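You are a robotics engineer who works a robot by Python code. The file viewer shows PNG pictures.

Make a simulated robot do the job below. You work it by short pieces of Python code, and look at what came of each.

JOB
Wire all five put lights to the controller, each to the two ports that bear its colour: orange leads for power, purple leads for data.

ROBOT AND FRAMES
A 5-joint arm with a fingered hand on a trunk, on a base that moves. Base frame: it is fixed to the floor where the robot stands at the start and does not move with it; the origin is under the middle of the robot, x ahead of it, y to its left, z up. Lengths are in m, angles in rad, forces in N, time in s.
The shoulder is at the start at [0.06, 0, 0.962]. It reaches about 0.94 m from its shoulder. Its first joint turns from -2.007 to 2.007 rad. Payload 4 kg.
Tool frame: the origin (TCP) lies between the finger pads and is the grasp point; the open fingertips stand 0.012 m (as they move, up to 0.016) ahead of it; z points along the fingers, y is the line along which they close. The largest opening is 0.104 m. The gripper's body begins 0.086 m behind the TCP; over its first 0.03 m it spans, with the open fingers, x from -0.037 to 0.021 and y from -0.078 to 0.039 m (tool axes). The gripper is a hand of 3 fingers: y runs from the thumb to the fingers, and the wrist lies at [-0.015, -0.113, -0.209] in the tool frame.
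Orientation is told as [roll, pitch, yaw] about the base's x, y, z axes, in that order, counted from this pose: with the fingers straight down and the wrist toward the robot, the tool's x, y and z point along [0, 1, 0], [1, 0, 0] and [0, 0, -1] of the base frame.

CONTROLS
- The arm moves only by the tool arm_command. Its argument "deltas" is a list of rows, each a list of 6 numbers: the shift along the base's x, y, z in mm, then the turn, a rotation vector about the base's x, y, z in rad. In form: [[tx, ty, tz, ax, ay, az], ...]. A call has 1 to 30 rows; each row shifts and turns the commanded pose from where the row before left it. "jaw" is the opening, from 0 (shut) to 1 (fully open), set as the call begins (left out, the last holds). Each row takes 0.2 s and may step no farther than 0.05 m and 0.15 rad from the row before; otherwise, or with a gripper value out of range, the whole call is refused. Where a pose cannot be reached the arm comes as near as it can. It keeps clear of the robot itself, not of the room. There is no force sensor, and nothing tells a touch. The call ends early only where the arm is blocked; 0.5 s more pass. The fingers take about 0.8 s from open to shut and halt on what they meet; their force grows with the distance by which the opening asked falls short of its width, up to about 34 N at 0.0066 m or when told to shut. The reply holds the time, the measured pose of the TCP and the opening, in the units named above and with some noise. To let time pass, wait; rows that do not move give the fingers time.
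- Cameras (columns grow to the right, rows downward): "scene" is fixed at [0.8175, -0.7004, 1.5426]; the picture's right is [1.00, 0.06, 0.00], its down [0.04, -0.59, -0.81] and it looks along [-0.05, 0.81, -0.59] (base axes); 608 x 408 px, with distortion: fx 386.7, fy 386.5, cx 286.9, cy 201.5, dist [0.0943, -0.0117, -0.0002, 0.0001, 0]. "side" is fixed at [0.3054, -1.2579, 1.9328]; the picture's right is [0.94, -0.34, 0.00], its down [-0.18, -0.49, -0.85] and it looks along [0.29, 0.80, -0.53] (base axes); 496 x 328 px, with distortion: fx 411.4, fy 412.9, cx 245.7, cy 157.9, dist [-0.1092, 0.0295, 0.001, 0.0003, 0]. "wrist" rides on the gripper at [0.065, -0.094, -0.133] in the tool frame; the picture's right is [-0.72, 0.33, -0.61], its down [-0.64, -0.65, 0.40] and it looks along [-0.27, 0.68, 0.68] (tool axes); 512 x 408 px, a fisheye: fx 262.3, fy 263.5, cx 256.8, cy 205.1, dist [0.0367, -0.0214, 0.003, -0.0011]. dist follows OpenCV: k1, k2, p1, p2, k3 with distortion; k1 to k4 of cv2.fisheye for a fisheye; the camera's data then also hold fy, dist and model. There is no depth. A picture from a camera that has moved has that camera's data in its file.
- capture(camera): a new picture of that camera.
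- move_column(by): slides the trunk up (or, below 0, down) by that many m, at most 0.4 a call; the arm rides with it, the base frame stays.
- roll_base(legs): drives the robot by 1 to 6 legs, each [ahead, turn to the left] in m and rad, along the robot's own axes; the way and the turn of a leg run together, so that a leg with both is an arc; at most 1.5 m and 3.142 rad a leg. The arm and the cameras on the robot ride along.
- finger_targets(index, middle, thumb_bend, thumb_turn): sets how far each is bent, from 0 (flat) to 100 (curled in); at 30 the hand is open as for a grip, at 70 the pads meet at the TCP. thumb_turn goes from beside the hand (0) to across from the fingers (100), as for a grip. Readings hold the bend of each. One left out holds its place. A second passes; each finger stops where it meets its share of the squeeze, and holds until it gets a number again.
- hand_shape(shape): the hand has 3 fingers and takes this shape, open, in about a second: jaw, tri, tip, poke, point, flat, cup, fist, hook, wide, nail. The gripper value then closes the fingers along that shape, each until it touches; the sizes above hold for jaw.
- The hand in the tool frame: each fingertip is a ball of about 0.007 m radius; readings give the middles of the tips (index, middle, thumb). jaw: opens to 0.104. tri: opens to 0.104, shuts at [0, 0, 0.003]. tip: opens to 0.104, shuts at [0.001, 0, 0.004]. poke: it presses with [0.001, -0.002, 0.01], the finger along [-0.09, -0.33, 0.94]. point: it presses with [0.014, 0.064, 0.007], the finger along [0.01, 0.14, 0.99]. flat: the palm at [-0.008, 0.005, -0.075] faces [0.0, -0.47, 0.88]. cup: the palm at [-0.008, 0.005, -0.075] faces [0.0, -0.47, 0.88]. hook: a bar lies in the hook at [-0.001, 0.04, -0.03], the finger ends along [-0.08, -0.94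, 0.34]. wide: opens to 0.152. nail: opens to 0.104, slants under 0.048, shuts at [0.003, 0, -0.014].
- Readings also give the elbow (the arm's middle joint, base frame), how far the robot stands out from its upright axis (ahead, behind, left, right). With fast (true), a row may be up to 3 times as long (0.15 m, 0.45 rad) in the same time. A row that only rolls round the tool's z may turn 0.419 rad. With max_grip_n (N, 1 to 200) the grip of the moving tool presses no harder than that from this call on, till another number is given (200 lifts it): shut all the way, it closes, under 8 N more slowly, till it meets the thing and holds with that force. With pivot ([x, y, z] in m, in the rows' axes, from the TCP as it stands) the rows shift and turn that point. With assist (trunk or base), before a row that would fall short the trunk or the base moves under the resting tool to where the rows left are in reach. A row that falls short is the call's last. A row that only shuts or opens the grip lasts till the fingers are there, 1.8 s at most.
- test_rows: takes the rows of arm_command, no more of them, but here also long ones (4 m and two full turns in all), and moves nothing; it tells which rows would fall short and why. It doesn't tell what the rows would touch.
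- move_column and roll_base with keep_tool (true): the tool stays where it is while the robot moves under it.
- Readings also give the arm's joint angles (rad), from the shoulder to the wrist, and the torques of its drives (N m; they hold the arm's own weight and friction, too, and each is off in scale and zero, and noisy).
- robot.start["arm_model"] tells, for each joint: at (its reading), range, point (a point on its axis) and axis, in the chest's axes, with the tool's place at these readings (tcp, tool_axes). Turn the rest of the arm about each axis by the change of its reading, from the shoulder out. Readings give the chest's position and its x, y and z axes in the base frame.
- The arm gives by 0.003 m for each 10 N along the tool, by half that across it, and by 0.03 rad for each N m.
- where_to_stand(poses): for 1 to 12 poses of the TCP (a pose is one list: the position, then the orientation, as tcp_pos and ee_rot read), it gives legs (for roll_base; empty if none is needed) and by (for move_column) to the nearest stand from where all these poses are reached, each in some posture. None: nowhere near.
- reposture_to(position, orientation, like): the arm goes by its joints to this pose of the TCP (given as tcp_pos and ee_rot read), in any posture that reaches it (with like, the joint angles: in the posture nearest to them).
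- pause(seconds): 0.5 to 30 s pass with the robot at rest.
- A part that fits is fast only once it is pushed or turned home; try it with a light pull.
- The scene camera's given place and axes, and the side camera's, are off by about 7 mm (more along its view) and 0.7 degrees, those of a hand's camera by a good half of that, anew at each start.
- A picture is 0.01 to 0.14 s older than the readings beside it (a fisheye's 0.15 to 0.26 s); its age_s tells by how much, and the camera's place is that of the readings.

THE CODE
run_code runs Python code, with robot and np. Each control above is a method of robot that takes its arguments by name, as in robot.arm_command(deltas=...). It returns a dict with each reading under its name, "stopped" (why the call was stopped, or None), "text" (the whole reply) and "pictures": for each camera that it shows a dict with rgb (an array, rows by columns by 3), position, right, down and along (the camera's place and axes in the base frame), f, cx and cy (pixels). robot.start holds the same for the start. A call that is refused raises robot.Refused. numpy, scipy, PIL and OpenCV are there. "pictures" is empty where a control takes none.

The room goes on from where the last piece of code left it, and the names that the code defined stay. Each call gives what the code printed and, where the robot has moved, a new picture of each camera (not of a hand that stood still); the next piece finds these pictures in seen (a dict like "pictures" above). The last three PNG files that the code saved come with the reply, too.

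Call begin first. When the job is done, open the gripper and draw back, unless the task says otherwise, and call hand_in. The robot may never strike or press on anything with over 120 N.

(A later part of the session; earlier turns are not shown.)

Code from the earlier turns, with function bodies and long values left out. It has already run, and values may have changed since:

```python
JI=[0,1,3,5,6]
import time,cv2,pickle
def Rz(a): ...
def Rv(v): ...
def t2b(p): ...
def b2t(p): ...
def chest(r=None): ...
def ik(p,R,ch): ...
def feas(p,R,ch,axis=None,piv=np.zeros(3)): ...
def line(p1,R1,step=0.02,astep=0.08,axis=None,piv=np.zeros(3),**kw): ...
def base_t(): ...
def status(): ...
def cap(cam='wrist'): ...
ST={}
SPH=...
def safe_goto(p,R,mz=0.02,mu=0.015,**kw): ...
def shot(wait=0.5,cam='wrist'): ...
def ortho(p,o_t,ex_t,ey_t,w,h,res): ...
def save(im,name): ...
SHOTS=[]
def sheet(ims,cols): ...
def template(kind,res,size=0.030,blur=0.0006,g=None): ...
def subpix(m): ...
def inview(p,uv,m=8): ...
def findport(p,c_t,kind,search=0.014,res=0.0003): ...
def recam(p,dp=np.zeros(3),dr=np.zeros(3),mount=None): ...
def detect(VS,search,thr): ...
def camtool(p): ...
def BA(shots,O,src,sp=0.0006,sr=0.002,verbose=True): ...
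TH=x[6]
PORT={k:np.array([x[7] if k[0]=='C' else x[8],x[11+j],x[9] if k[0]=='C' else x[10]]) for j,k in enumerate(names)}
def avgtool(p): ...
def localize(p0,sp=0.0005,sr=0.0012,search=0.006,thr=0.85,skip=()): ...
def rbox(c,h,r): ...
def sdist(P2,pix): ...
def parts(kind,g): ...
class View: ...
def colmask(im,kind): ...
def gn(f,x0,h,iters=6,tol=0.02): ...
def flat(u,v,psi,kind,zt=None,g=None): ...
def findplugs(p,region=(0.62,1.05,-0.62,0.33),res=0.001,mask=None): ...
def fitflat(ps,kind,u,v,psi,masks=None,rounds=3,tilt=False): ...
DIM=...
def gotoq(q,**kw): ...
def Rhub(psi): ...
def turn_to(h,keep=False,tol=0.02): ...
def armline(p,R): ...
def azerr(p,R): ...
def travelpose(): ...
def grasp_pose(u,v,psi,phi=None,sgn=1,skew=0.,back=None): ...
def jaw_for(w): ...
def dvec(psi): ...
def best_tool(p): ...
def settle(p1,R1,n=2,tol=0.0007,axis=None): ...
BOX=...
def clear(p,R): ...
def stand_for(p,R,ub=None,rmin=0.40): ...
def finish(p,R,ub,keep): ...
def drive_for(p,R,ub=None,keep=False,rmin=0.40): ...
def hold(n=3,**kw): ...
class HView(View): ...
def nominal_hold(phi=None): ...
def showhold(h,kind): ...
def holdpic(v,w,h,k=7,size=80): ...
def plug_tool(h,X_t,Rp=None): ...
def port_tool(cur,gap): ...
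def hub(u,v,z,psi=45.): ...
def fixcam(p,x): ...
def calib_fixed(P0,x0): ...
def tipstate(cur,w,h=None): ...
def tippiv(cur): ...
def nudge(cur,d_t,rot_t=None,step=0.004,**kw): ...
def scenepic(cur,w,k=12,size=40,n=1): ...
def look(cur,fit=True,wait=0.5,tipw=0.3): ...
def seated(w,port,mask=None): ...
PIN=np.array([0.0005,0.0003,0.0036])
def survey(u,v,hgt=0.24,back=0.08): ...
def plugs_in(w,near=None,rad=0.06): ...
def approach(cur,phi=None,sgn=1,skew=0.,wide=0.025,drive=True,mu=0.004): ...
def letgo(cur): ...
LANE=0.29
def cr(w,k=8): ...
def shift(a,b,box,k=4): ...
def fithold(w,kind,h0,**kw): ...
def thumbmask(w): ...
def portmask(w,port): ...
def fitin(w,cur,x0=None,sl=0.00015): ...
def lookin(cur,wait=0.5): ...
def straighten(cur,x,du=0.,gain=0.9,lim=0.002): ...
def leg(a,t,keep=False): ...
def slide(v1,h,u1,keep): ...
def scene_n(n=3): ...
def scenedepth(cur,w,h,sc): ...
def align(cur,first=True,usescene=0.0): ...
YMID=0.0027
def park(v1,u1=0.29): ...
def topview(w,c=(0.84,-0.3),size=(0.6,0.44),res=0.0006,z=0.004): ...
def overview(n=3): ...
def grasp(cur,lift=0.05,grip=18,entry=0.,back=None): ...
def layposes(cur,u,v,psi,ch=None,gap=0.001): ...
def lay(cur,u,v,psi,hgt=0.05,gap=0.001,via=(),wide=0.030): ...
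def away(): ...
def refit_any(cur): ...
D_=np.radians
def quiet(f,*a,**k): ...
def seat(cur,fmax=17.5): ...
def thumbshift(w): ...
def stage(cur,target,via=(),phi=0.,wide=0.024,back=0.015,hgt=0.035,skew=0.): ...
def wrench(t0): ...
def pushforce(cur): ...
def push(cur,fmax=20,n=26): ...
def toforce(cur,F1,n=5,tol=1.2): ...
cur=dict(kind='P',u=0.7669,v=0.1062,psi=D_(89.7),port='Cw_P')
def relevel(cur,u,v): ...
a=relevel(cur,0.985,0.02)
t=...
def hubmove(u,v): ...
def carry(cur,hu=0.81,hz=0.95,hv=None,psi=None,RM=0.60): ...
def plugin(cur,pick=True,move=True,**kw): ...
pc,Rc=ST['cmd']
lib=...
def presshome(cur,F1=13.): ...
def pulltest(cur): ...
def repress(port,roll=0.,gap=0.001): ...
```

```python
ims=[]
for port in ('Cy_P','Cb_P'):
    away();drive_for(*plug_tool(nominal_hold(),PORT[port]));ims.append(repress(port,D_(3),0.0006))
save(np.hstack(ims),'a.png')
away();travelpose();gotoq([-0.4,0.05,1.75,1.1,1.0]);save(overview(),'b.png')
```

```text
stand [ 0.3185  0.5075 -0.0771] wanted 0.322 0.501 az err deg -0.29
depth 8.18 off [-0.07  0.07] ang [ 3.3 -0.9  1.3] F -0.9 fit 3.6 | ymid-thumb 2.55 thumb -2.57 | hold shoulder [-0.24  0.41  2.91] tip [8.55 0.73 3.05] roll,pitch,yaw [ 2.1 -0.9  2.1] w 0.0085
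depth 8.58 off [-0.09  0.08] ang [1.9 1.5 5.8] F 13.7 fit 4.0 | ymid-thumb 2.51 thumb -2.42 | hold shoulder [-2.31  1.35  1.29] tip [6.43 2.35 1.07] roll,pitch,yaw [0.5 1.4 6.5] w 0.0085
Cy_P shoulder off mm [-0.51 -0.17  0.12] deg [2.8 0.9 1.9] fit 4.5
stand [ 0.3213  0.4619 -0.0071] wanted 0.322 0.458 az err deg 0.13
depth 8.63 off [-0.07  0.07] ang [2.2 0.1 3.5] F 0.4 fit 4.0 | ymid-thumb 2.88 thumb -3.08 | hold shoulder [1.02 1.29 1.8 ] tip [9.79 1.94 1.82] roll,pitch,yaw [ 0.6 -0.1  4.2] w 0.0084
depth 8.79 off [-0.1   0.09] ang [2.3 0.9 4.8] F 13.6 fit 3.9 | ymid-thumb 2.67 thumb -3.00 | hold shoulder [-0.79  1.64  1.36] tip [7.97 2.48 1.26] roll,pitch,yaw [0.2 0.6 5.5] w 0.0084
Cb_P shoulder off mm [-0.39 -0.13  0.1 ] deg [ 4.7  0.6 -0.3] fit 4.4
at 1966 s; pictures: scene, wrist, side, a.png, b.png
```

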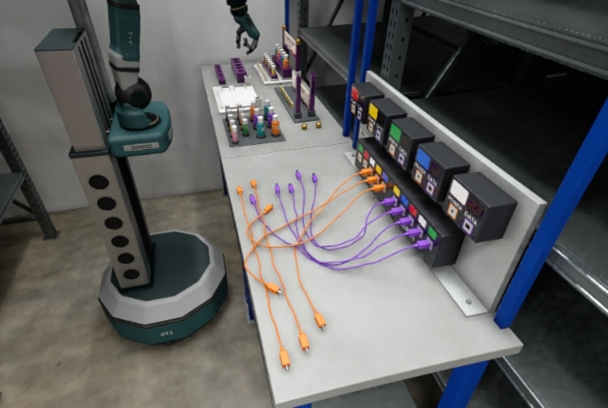

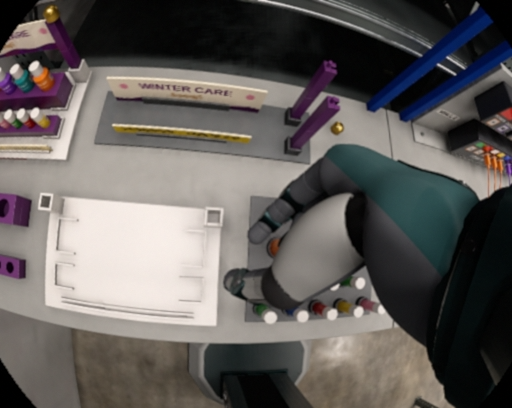

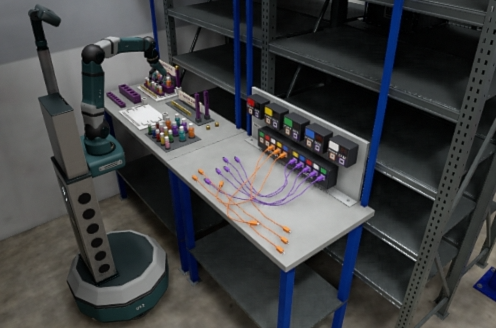

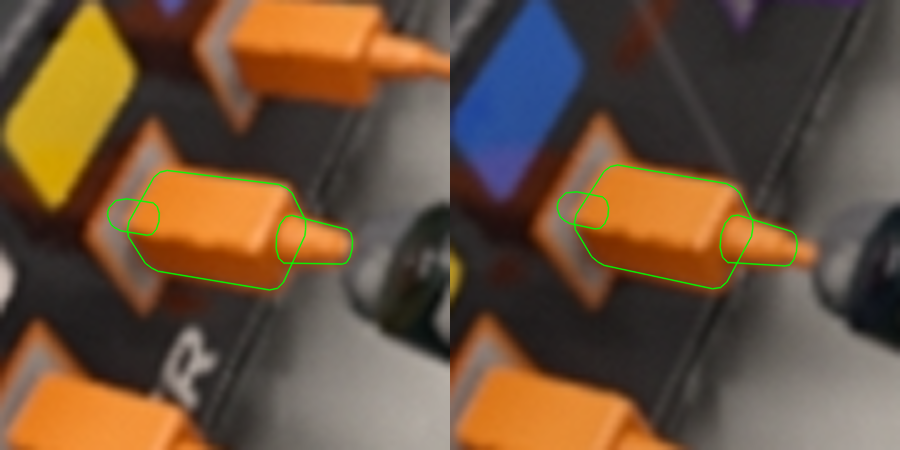

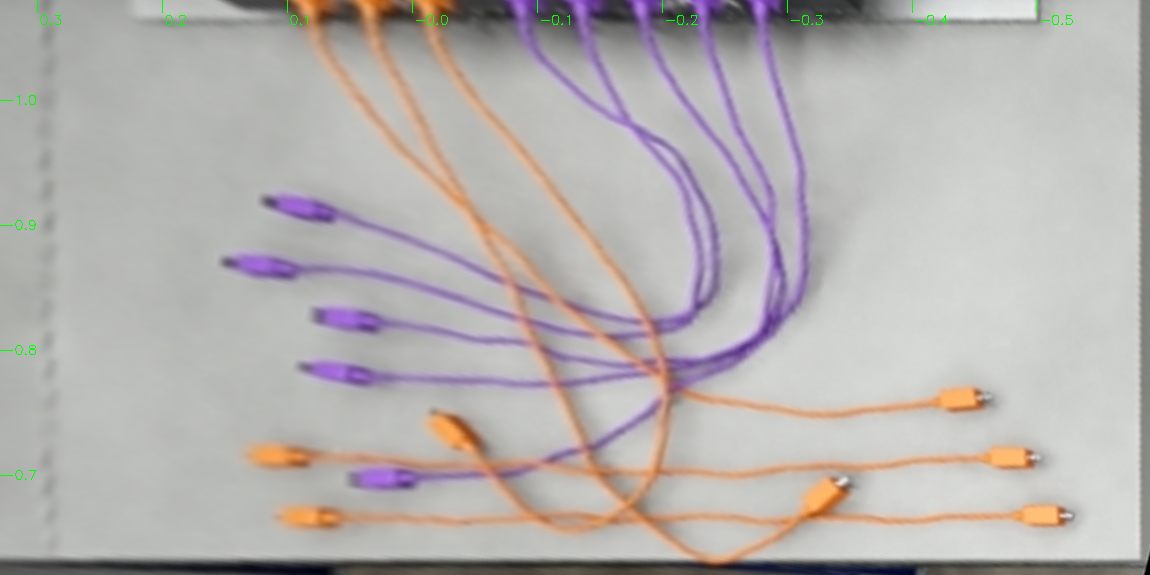

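```python
import glob,os,re
fs=sorted(glob.glob('lib*.py'),key=lambda s:int(re.findall(r'\d+',s)[0]))
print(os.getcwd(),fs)
# latest definition of each function
import ast
defs={}
for f in fs:
    src=open(f).read()
    try: tree=ast.parse(src)
    except Exception as e: print(f,e); continue
    for n in tree.body:
        if isinstance(n,ast.FunctionDef):
            defs[n.name]=(f,ast.get_source_segment(src,n))
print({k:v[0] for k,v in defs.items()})
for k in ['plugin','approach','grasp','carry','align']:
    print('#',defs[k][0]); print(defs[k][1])
```

```text
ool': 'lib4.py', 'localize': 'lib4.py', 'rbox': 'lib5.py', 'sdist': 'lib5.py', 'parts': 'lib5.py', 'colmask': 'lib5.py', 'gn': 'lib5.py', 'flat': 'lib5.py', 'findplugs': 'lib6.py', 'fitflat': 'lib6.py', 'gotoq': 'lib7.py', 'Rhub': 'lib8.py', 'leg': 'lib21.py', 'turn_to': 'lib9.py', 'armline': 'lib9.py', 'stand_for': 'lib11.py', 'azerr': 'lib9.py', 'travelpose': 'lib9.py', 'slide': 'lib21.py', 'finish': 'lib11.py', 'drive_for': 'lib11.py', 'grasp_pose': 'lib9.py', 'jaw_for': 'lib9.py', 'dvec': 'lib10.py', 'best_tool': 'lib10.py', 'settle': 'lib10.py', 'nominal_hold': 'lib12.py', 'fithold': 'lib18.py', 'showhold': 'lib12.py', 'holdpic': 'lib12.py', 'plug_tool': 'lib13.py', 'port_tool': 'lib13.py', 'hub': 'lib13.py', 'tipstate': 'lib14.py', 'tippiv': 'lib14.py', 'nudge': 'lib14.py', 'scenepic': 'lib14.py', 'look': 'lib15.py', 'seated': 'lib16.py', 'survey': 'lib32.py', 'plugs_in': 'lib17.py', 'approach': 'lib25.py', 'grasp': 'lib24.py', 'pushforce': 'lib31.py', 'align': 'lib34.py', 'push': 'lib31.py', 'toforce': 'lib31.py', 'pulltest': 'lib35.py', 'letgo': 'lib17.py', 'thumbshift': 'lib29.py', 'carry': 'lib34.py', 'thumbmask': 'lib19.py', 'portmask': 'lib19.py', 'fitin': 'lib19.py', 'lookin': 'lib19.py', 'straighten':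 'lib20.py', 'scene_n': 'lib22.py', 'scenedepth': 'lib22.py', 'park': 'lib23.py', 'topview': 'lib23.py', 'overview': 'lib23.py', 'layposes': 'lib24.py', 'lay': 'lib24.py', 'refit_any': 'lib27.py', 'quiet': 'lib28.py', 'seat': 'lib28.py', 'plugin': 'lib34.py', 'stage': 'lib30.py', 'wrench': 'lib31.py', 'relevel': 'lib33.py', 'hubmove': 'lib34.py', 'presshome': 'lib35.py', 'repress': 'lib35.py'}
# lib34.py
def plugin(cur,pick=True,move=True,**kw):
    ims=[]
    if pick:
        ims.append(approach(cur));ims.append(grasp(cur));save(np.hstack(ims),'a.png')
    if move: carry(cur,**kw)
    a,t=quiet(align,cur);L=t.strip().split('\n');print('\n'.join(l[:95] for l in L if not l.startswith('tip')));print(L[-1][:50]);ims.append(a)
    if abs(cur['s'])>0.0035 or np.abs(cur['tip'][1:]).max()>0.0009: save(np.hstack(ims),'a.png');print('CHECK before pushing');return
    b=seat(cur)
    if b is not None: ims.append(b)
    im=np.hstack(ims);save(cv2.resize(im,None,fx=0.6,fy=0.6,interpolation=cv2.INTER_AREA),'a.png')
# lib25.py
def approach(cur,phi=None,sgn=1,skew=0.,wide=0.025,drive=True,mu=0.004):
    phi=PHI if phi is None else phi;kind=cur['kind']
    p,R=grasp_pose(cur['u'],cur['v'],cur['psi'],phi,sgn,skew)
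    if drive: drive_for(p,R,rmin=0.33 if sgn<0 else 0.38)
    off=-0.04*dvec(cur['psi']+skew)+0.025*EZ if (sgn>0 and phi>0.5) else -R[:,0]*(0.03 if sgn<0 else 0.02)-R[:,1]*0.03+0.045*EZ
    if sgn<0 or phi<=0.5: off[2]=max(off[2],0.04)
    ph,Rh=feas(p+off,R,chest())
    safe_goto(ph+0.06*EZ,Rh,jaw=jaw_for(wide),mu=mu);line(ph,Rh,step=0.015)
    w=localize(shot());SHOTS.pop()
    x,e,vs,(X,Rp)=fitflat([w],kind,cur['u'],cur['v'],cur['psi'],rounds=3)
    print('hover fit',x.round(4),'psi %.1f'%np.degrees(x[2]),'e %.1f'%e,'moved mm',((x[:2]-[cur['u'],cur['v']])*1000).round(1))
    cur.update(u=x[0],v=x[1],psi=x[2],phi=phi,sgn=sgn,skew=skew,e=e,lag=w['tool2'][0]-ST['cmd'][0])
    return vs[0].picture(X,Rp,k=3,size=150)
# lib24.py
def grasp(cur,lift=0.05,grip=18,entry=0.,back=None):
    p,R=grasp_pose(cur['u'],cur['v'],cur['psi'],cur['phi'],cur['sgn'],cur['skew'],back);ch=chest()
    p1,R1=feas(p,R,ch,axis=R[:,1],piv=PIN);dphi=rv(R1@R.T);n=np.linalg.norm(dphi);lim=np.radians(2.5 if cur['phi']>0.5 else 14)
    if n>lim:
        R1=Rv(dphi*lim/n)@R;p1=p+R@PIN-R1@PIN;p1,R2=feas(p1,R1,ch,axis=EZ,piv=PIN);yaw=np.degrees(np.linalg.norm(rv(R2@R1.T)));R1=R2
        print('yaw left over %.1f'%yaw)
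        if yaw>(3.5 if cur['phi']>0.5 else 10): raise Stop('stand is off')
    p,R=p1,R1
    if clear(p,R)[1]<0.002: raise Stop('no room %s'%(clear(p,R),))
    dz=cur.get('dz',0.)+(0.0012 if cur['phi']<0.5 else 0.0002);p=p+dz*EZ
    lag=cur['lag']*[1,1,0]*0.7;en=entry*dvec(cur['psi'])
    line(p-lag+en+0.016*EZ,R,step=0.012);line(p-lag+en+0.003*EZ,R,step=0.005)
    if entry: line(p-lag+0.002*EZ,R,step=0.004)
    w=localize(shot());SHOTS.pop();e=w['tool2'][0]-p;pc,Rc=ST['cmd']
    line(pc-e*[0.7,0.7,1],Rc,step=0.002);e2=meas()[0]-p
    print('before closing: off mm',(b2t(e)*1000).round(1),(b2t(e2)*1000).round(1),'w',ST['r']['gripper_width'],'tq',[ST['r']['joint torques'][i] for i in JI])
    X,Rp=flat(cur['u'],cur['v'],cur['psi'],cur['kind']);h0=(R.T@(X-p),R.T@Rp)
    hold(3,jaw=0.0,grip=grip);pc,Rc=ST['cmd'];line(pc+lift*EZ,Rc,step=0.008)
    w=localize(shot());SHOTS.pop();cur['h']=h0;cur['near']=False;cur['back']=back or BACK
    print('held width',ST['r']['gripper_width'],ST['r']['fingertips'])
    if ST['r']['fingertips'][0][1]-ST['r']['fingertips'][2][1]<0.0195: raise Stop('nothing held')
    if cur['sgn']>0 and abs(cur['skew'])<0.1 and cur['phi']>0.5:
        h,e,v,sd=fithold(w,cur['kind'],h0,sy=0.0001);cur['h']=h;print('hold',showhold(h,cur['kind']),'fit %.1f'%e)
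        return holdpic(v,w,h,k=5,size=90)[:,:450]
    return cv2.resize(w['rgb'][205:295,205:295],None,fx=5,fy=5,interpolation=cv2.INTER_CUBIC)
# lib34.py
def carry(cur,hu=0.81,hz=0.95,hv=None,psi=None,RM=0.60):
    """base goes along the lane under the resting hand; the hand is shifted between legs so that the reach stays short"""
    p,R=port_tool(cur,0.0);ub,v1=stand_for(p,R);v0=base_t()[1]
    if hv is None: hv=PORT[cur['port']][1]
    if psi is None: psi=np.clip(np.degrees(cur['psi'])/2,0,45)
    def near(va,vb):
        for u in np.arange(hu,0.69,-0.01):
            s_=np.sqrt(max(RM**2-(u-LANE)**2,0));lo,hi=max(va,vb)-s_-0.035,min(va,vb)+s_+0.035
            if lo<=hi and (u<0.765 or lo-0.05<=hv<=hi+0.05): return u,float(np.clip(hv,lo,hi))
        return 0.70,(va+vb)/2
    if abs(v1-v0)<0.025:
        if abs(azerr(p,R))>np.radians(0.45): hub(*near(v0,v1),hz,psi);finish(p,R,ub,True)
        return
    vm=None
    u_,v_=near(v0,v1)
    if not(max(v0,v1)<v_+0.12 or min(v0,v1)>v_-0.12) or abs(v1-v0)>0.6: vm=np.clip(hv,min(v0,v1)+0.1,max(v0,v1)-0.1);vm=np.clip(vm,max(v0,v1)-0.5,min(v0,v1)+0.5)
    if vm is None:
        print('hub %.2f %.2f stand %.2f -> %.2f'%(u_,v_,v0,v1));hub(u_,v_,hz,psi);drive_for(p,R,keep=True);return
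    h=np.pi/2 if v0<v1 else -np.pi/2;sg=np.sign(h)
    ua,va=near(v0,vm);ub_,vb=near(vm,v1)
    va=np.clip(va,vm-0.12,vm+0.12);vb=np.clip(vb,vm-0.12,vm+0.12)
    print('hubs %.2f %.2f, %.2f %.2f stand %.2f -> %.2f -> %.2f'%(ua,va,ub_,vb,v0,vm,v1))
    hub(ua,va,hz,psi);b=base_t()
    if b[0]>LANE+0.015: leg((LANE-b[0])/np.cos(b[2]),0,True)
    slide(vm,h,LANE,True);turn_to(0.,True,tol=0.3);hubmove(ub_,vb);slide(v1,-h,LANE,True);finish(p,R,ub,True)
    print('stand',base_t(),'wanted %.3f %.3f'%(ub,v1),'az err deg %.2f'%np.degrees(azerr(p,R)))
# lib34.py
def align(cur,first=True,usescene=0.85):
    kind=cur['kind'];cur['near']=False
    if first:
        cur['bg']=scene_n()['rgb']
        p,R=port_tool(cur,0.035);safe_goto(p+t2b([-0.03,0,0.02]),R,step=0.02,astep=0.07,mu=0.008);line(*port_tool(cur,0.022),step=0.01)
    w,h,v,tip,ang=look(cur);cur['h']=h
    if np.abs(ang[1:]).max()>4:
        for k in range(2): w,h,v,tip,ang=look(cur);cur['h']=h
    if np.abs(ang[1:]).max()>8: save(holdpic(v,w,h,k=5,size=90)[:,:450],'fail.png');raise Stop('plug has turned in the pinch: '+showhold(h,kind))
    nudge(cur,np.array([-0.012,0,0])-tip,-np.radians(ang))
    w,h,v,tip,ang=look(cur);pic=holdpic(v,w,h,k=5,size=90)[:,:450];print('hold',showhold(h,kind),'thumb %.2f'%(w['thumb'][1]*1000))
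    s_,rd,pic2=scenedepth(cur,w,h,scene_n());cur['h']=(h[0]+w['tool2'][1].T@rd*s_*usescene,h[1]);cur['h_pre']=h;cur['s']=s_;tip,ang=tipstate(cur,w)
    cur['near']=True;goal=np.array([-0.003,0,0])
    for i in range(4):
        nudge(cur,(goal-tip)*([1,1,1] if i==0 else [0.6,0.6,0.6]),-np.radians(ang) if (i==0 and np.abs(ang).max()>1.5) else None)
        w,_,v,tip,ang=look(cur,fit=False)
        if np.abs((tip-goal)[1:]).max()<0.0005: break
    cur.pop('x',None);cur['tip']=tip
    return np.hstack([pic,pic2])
at 1966 s; pictures: none, as the robot has not moved
```

```python
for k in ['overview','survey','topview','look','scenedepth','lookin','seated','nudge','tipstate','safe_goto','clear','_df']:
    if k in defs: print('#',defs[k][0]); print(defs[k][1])
status()
```

```text
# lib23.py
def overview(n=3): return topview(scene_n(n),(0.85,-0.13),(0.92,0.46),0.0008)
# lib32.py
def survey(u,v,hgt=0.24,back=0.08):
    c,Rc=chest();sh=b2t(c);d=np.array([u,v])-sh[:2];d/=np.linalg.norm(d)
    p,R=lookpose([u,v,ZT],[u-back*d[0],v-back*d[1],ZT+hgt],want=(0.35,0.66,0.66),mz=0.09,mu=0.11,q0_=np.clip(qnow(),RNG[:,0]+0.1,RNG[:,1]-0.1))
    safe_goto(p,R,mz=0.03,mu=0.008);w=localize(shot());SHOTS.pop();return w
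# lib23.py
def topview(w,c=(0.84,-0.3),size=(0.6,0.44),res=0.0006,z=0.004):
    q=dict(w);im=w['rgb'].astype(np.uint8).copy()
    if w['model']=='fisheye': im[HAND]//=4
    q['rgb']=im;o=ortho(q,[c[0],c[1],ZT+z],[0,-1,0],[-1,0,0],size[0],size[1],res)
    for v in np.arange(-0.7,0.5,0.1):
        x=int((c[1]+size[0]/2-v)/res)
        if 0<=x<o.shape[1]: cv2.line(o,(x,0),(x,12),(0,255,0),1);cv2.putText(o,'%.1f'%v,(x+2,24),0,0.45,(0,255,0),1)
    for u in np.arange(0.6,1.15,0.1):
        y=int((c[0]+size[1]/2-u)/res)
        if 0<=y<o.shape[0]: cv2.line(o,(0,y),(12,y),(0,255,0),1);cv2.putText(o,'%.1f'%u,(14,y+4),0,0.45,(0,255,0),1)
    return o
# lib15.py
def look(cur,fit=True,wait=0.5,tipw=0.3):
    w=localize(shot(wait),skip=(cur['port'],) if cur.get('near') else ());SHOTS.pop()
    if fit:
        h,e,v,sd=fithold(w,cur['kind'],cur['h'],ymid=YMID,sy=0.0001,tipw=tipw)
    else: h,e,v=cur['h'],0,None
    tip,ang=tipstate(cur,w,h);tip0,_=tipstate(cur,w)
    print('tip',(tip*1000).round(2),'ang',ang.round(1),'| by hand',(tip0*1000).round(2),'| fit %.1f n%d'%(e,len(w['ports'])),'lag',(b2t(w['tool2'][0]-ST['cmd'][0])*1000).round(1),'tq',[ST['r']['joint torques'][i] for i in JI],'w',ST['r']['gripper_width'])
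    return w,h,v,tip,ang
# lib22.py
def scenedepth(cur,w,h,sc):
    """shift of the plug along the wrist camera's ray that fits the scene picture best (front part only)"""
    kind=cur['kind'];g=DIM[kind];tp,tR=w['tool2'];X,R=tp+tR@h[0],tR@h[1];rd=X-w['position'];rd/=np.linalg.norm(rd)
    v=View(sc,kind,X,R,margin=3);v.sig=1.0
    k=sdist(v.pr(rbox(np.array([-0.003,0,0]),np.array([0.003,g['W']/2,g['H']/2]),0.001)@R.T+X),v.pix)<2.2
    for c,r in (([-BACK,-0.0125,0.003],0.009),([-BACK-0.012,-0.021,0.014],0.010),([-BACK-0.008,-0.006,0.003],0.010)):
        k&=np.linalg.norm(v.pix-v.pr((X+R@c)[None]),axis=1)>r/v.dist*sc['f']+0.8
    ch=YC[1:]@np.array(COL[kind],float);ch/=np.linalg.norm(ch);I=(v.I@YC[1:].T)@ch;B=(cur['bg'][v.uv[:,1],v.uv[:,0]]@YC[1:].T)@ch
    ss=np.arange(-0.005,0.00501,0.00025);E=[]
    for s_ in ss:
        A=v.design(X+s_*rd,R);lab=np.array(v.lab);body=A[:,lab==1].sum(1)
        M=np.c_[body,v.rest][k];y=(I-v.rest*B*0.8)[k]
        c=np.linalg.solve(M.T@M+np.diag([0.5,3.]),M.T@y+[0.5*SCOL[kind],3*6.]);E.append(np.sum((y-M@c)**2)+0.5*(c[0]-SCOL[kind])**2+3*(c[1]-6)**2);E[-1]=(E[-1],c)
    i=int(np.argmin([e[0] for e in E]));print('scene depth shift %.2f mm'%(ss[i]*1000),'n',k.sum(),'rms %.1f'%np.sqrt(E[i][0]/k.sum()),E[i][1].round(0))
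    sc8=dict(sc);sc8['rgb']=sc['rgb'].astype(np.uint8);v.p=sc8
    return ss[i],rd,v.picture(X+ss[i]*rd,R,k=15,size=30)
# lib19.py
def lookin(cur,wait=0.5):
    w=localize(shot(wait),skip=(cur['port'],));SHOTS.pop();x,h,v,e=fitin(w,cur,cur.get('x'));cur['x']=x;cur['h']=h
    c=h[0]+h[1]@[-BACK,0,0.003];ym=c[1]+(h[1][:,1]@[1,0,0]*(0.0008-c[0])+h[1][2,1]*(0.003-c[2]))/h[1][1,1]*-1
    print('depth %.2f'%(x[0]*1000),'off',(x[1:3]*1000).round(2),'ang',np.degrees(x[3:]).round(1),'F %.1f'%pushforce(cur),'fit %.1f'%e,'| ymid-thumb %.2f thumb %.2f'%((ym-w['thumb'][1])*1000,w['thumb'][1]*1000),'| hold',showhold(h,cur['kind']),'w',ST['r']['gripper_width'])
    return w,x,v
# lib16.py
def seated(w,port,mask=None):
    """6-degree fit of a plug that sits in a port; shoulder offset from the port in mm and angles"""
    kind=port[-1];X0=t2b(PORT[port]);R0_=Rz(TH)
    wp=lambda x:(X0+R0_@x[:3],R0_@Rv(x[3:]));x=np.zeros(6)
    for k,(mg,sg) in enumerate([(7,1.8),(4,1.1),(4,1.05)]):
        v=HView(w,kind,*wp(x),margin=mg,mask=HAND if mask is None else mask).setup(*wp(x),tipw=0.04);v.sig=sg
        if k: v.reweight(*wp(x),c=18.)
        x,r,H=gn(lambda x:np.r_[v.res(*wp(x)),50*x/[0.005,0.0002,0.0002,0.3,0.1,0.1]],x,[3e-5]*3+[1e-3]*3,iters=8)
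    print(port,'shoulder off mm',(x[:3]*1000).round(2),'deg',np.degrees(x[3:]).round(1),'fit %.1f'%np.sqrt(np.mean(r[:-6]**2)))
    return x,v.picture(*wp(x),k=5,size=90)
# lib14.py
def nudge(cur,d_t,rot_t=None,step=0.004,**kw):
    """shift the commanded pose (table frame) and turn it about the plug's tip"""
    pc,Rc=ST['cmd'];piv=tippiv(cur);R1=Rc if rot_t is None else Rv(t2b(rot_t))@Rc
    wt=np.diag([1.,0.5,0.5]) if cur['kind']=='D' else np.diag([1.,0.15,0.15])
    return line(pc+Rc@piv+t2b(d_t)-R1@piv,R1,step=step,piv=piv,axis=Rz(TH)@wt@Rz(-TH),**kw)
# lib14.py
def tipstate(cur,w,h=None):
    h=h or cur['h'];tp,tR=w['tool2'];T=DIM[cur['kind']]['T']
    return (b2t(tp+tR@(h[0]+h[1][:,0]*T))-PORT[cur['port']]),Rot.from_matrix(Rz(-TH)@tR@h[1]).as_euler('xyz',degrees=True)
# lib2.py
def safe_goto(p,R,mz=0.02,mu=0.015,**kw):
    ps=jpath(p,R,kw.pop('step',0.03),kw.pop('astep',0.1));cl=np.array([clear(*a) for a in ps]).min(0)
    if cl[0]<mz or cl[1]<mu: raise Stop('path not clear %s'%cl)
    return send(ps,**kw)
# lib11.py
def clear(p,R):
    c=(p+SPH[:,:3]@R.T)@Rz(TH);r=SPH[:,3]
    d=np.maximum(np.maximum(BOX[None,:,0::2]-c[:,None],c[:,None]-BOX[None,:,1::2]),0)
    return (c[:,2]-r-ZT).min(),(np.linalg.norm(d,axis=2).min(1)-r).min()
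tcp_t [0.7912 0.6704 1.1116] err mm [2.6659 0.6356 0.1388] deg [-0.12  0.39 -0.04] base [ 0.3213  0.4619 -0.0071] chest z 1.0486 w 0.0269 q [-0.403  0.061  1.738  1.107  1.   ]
at 1966 s; pictures: none, as the robot has not moved
```

```python
o=overview()
s=robot.capture(camera='scene')['pictures']['scene']['rgb']
save(cv2.resize(s,None,fx=2.2,fy=2.2,interpolation=cv2.INTER_CUBIC),'s.png')
print(type(o))
```

```text
<class 'numpy.ndarray'>
at 1966 s; pictures: s.png
```

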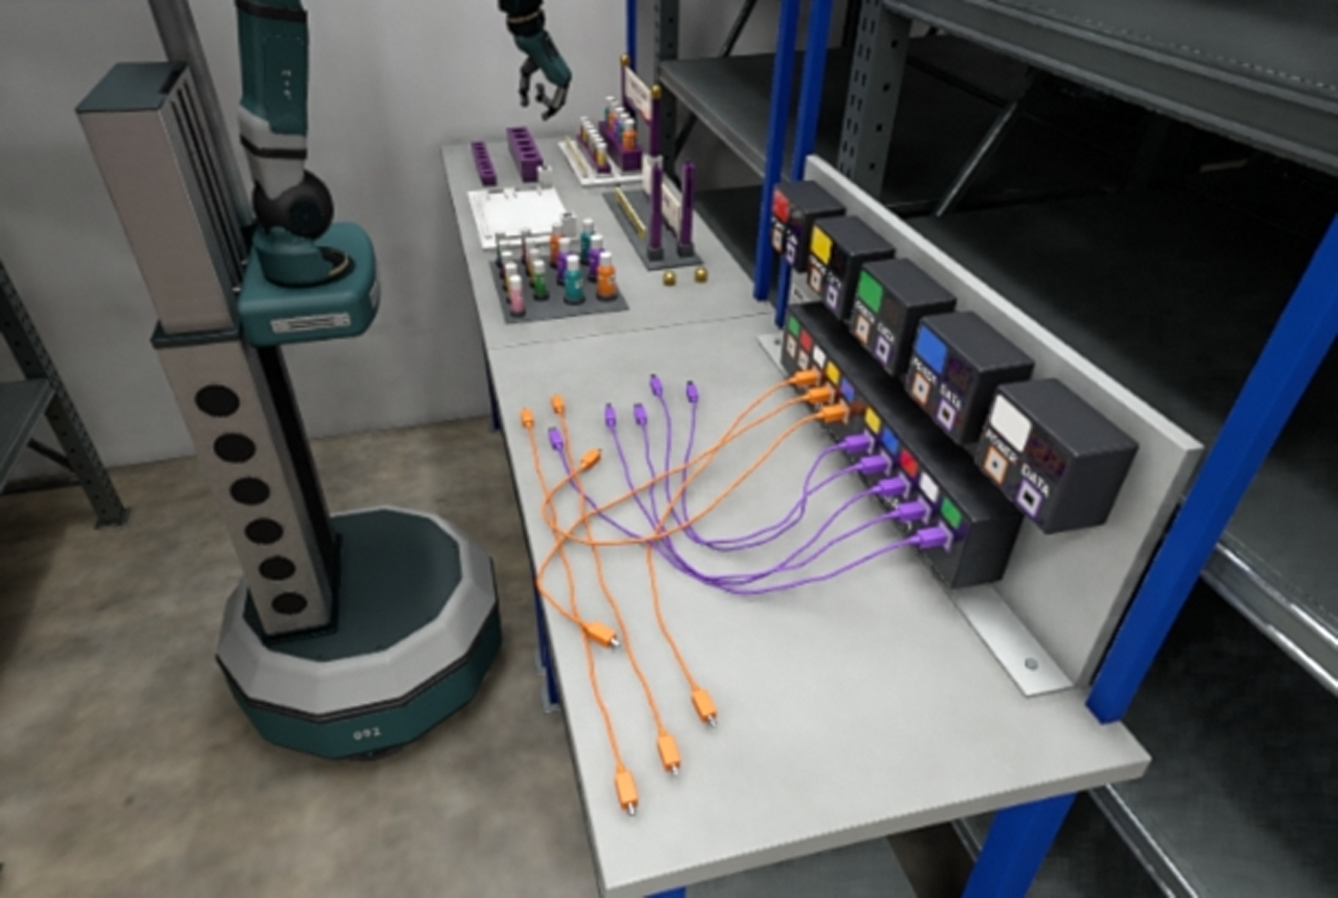

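```python
save(o,'o.png')
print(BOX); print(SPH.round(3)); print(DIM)
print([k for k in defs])
src=open('lib11.py').read(); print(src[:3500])
```

```text
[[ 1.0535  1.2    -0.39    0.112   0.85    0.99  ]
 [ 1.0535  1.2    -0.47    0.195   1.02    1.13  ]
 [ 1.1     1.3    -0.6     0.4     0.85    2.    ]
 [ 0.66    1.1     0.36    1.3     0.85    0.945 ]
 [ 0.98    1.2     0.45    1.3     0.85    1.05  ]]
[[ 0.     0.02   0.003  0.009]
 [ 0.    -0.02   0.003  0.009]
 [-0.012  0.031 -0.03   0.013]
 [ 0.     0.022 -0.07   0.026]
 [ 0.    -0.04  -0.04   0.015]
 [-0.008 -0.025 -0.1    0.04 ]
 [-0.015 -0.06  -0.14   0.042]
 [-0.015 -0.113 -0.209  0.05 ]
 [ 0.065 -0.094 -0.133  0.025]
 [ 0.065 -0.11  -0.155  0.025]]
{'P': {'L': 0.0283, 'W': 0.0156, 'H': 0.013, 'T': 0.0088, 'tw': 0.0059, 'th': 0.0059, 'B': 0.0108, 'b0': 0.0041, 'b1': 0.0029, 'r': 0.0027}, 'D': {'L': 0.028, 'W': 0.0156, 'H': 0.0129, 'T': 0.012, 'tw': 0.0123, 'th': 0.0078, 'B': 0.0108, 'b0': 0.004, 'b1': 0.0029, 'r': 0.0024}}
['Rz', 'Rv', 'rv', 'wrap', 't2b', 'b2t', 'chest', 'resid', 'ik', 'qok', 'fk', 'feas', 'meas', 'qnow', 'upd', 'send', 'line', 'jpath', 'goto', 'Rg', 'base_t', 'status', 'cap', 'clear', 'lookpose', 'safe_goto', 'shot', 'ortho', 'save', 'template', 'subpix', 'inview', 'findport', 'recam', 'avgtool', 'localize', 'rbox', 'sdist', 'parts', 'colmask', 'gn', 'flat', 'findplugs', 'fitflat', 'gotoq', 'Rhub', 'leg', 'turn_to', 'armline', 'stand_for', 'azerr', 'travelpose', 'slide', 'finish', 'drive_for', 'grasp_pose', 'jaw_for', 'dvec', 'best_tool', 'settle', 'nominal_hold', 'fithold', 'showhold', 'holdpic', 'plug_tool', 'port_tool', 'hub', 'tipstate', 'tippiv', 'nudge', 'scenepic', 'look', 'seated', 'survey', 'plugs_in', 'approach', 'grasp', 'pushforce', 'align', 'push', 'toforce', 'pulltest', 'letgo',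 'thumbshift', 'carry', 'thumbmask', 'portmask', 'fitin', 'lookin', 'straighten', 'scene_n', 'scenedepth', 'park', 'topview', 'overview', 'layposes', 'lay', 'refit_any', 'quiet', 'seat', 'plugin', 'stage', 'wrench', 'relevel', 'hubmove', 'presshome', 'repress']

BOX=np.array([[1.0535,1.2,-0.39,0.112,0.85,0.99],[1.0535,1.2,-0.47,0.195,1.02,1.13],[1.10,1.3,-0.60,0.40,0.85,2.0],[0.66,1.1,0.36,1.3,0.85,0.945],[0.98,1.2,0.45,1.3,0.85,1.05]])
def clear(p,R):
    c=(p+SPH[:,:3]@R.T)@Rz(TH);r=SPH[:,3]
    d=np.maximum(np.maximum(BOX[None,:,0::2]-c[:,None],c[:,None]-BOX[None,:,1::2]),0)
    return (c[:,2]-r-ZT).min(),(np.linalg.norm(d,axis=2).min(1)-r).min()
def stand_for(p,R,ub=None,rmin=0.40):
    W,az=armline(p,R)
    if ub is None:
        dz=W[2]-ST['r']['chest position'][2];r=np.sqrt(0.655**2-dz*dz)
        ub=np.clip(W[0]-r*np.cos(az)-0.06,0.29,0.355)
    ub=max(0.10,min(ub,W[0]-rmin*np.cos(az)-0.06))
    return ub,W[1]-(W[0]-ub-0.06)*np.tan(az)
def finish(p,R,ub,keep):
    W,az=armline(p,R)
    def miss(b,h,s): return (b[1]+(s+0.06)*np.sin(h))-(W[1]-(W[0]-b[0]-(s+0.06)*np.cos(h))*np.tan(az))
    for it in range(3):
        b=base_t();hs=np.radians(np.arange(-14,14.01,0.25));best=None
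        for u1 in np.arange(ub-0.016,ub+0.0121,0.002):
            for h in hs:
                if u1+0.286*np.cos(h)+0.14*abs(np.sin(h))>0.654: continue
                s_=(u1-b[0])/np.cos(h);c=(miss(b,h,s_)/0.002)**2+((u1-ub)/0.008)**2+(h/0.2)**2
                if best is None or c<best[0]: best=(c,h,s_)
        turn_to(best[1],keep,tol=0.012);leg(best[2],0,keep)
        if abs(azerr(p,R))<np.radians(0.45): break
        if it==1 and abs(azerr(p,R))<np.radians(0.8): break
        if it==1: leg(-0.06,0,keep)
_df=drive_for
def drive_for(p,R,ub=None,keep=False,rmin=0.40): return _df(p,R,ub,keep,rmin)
at 1966 s; pictures: o.png
```

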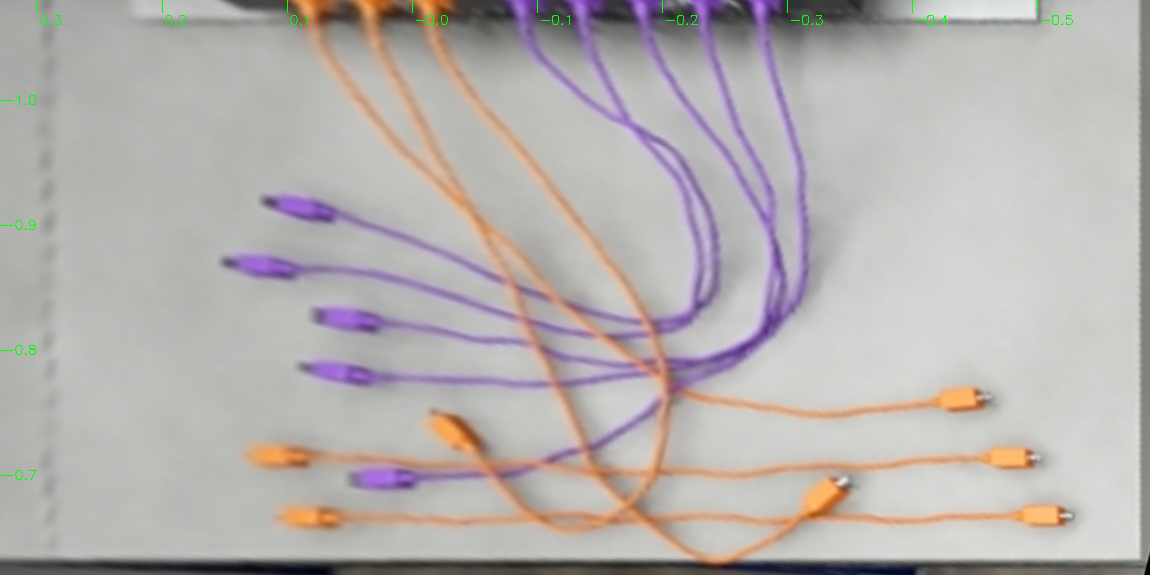

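```python
cur=dict(kind='P',u=0.745,v=-0.024,psi=D_(47),port='Lb_P')
p,R=grasp_pose(cur['u'],cur['v'],cur['psi']);print('pick stand',stand_for(p,R),armline(p,R))
for n in PORT:
    if n[0]=='L':
        p,R=plug_tool(nominal_hold(),PORT[n]);W,az=armline(p,R);s_=stand_for(p,R)
        print(n,np.round(s_,3),W.round(3),'az %.1f'%np.degrees(az),'D %.3f'%np.linalg.norm(W-[s_[0]+0.06,s_[1],1.0486]),np.round(clear(p,R),3))
print(defs['travelpose'][1]);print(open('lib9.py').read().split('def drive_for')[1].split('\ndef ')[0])
```

```text
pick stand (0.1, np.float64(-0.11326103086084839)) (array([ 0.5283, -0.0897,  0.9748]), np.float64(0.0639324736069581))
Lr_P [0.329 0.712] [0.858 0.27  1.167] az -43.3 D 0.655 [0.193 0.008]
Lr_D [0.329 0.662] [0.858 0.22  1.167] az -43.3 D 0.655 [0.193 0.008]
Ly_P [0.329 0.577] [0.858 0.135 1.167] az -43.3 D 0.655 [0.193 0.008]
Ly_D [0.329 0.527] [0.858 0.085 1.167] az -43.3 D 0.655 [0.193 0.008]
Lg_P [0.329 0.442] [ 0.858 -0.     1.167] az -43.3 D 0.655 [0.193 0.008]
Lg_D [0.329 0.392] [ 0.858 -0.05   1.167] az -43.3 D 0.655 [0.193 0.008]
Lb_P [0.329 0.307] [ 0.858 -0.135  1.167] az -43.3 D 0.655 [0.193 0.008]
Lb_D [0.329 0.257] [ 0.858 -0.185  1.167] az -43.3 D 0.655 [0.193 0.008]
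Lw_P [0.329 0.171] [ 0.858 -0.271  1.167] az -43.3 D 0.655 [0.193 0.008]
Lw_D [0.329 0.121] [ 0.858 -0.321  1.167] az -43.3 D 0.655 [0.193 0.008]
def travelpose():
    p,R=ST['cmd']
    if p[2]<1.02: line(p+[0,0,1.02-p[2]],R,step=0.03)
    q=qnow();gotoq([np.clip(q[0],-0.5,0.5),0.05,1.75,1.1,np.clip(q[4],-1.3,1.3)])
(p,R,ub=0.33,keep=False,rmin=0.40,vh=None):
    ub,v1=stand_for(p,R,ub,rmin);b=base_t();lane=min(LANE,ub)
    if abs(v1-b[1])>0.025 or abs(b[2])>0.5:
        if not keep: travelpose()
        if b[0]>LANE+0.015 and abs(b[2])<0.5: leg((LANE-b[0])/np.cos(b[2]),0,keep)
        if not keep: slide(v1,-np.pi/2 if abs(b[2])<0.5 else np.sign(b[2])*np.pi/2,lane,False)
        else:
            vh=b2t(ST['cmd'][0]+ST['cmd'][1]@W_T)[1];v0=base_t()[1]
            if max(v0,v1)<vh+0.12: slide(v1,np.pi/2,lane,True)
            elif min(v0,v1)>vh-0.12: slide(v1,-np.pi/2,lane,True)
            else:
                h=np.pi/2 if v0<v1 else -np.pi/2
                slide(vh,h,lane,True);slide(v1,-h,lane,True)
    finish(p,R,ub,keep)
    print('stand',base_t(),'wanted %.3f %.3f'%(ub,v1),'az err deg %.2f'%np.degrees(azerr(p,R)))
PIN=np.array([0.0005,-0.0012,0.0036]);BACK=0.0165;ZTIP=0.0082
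at 1966 s; pictures: none, as the robot has not moved
```

```python
a=approach(cur);save(a,'a.png');status()
```

```text
stand [ 0.1012 -0.1119  0.0199] wanted 0.100 -0.113 az err deg -0.31
hover fit [ 0.7444 -0.0246  0.7864] psi 45.1 e 3.5 moved mm [-0.6 -0.6]
tcp_t [ 0.7047 -0.0659  0.8862] err mm [0.6138 1.5054 0.2328] deg [0.05 0.24 0.19] base [ 0.1012 -0.1119  0.0199] chest z 1.0486 w 0.0269 q [ 0.002  0.503  2.325 -0.749  1.121]
at 1987 s; pictures: scene, wrist, side, a.png
```

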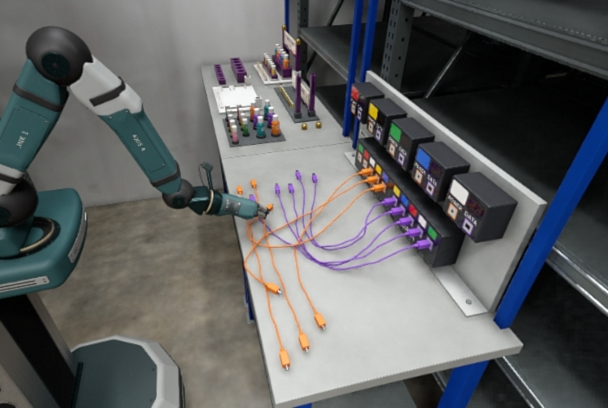

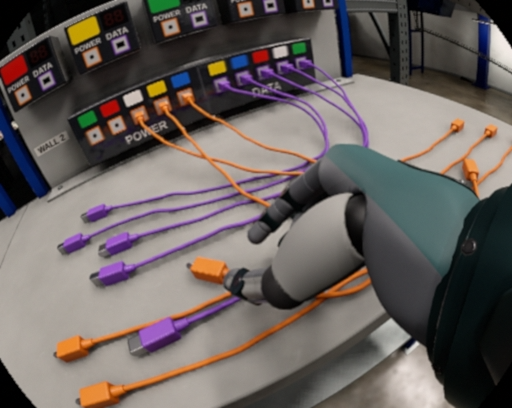

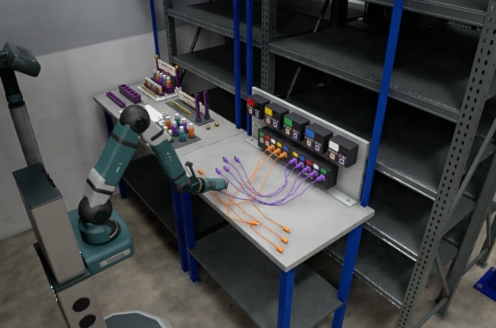

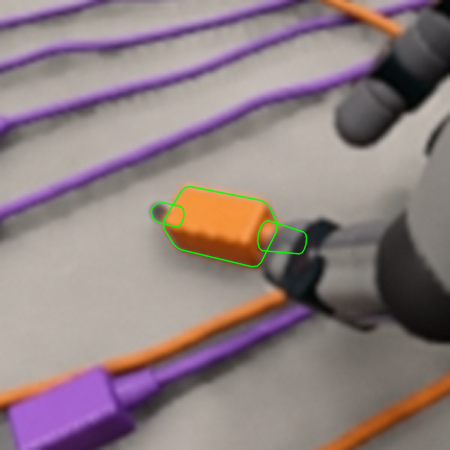

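```python
b=grasp(cur);save(b,'a.png');status()
```

```text
yaw left over 0.9
before closing: off mm [-0.7  0.3  1.8] [ 0.2 -1.3  0.3] w 0.0269 tq [-0.58, -15.57, -4.97, -1.09, 0.02]
held width 0.0098 [[0.0048, 0.0096, 0.0041], [-0.0091, -0.0018, -0.0591], [0.004, -0.0138, 0.0033]]
hold shoulder [2.91 1.31 1.66] tip [11.69  1.97  1.64] roll,pitch,yaw [-2.3  0.1  4.3] fit 5.0
tcp_t [ 0.7306 -0.0393  0.9113] err mm [-0.0391  0.3544 -0.8796] deg [ 0.03 -0.13  0.18] base [ 0.1012 -0.1119  0.0199] chest z 1.0486 w 0.0098 q [-0.045  0.492  2.251 -0.707  1.178]
at 1995 s; pictures: scene, wrist, side, a.png
```

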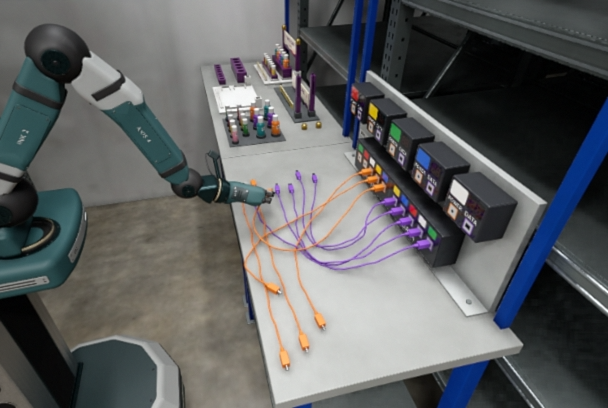

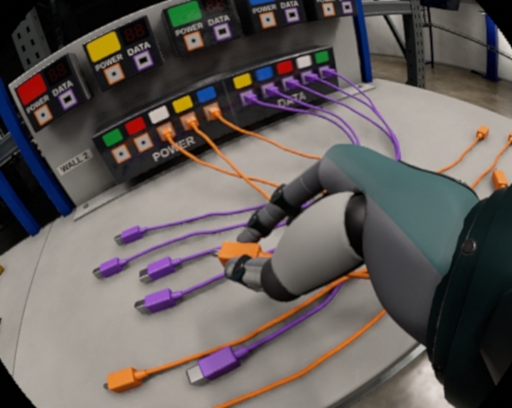

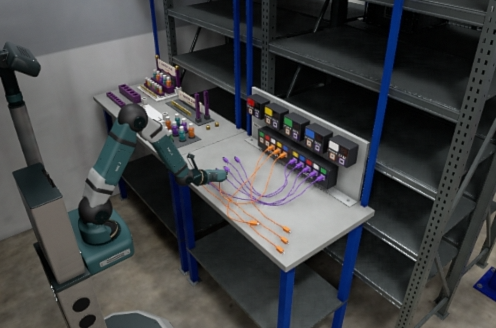

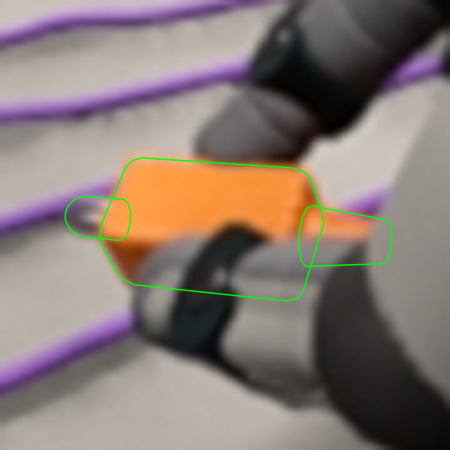

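```python
w=localize(shot());SHOTS.pop()
DIM0={k:dict(v) for k,v in DIM.items()};YMID0=YMID
ims=[]
for side in (0,1):
    DIM['P']['W'],DIM['P']['H']=(0.013,0.0156) if side else (0.0156,0.013)
    YMID=YMID0-0.0013*side
    for sy in (0.0001,0.003):
        h,e,v,sd=fithold(w,'P',cur['h'],sy=sy,tipw=0.3)
        print(side,sy,showhold(h,'P'),'fit %.2f'%e,'thumb',w['thumb'])
    ims.append(holdpic(v,w,h,k=5,size=90))
DIM['P'].update(DIM0['P']);YMID=YMID0
save(np.vstack(ims),'a.png')
```

```text
0 0.0001 shoulder [3.13 1.3  2.  ] tip [11.91  1.95  2.14] roll,pitch,yaw [-1.6 -0.9  4.2] fit 4.74 thumb (array([-4.3765,  1.4012]), np.float64(-0.0027822034161815172), 0.9144183397293091)
0 0.003 shoulder [2.84 1.6  2.37] tip [11.62  2.2   2.47] roll,pitch,yaw [-1.4 -0.6  3.9] fit 4.74 thumb (array([-4.3765,  1.4012]), np.float64(-0.0027822034161815172), 0.9144183397293091)
1 0.0001 shoulder [1.52 2.72 3.84] tip [10.28  3.45  3.97] roll,pitch,yaw [-4.  -0.8  4.8] fit 5.25 thumb (array([-4.3765,  1.4012]), np.float64(-0.0027822034161815172), 0.9144183397293091)
1 0.003 shoulder [2.04 2.2  3.22] tip [10.8   3.04  3.47] roll,pitch,yaw [-4.5 -1.6  5.5] fit 5.27 thumb (array([-4.3765,  1.4012]), np.float64(-0.0027822034161815172), 0.9144183397293091)
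at 1995 s; pictures: scene, wrist, side, a.png
```

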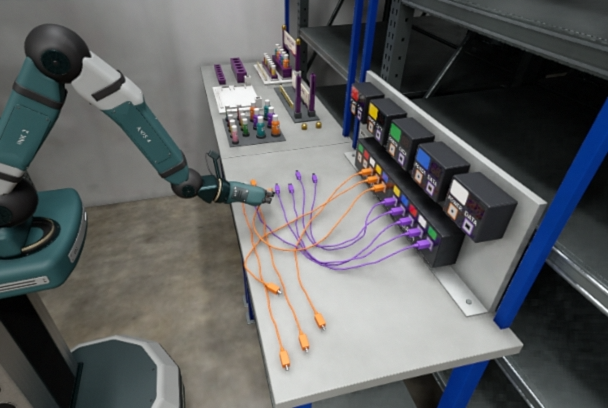

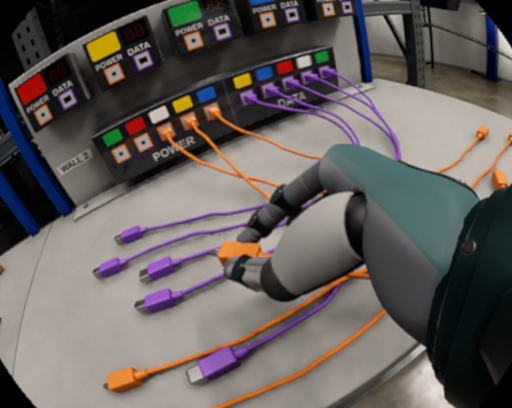

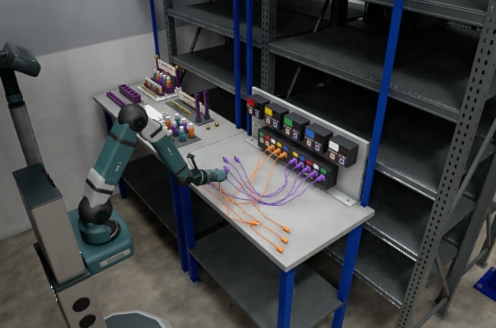

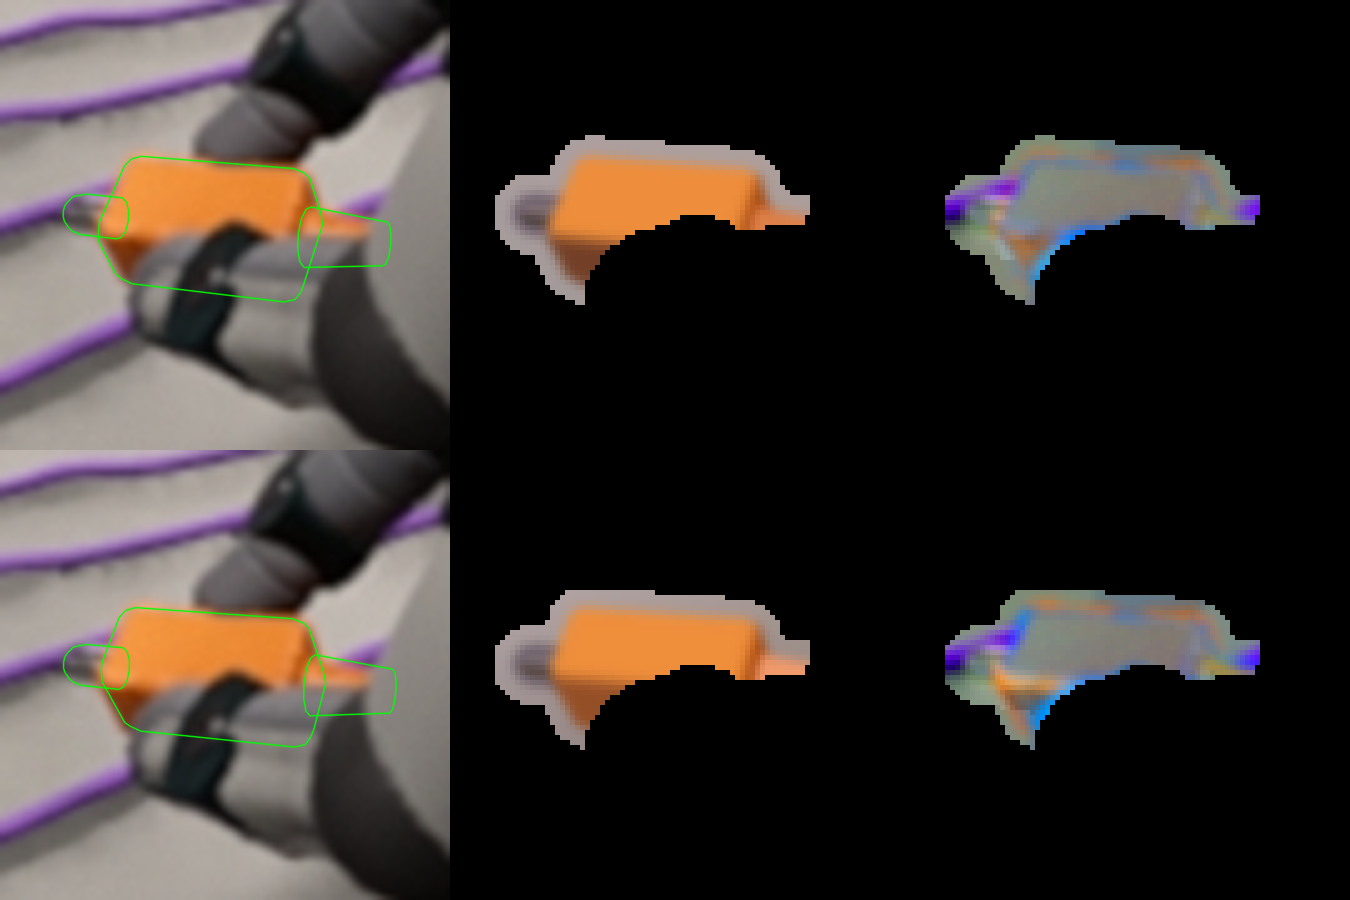

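```python
hub(0.765,-0.10,0.98,25.)
b=base_t();leg((LANE-b[0])/np.cos(b[2]),0,True)
status()
carry(cur,hz=1.0,hu=0.83)
status()
```

```text
tcp_t [ 0.7695 -0.1001  0.978 ] err mm [0. 0. 0.] deg [0. 0. 0.] base [ 0.2894 -0.1126  0.0129] chest z 1.0476 w 0.0098 q [0.068 0.127 2.032 0.983 1.756]
hub 0.76 -0.07 stand -0.11 -> 0.34
stand [0.3496 0.3403 0.0509] wanted 0.353 0.341 az err deg 0.41
tcp_t [ 0.7667 -0.0643  1.0013] err mm [0. 0. 0.] deg [0. 0. 0.] base [0.3496 0.3403 0.0509] chest z 1.0489 w 0.0102 q [0.962 0.529 1.393 1.227 0.916]
at 2045 s; pictures: scene, wrist, side
```

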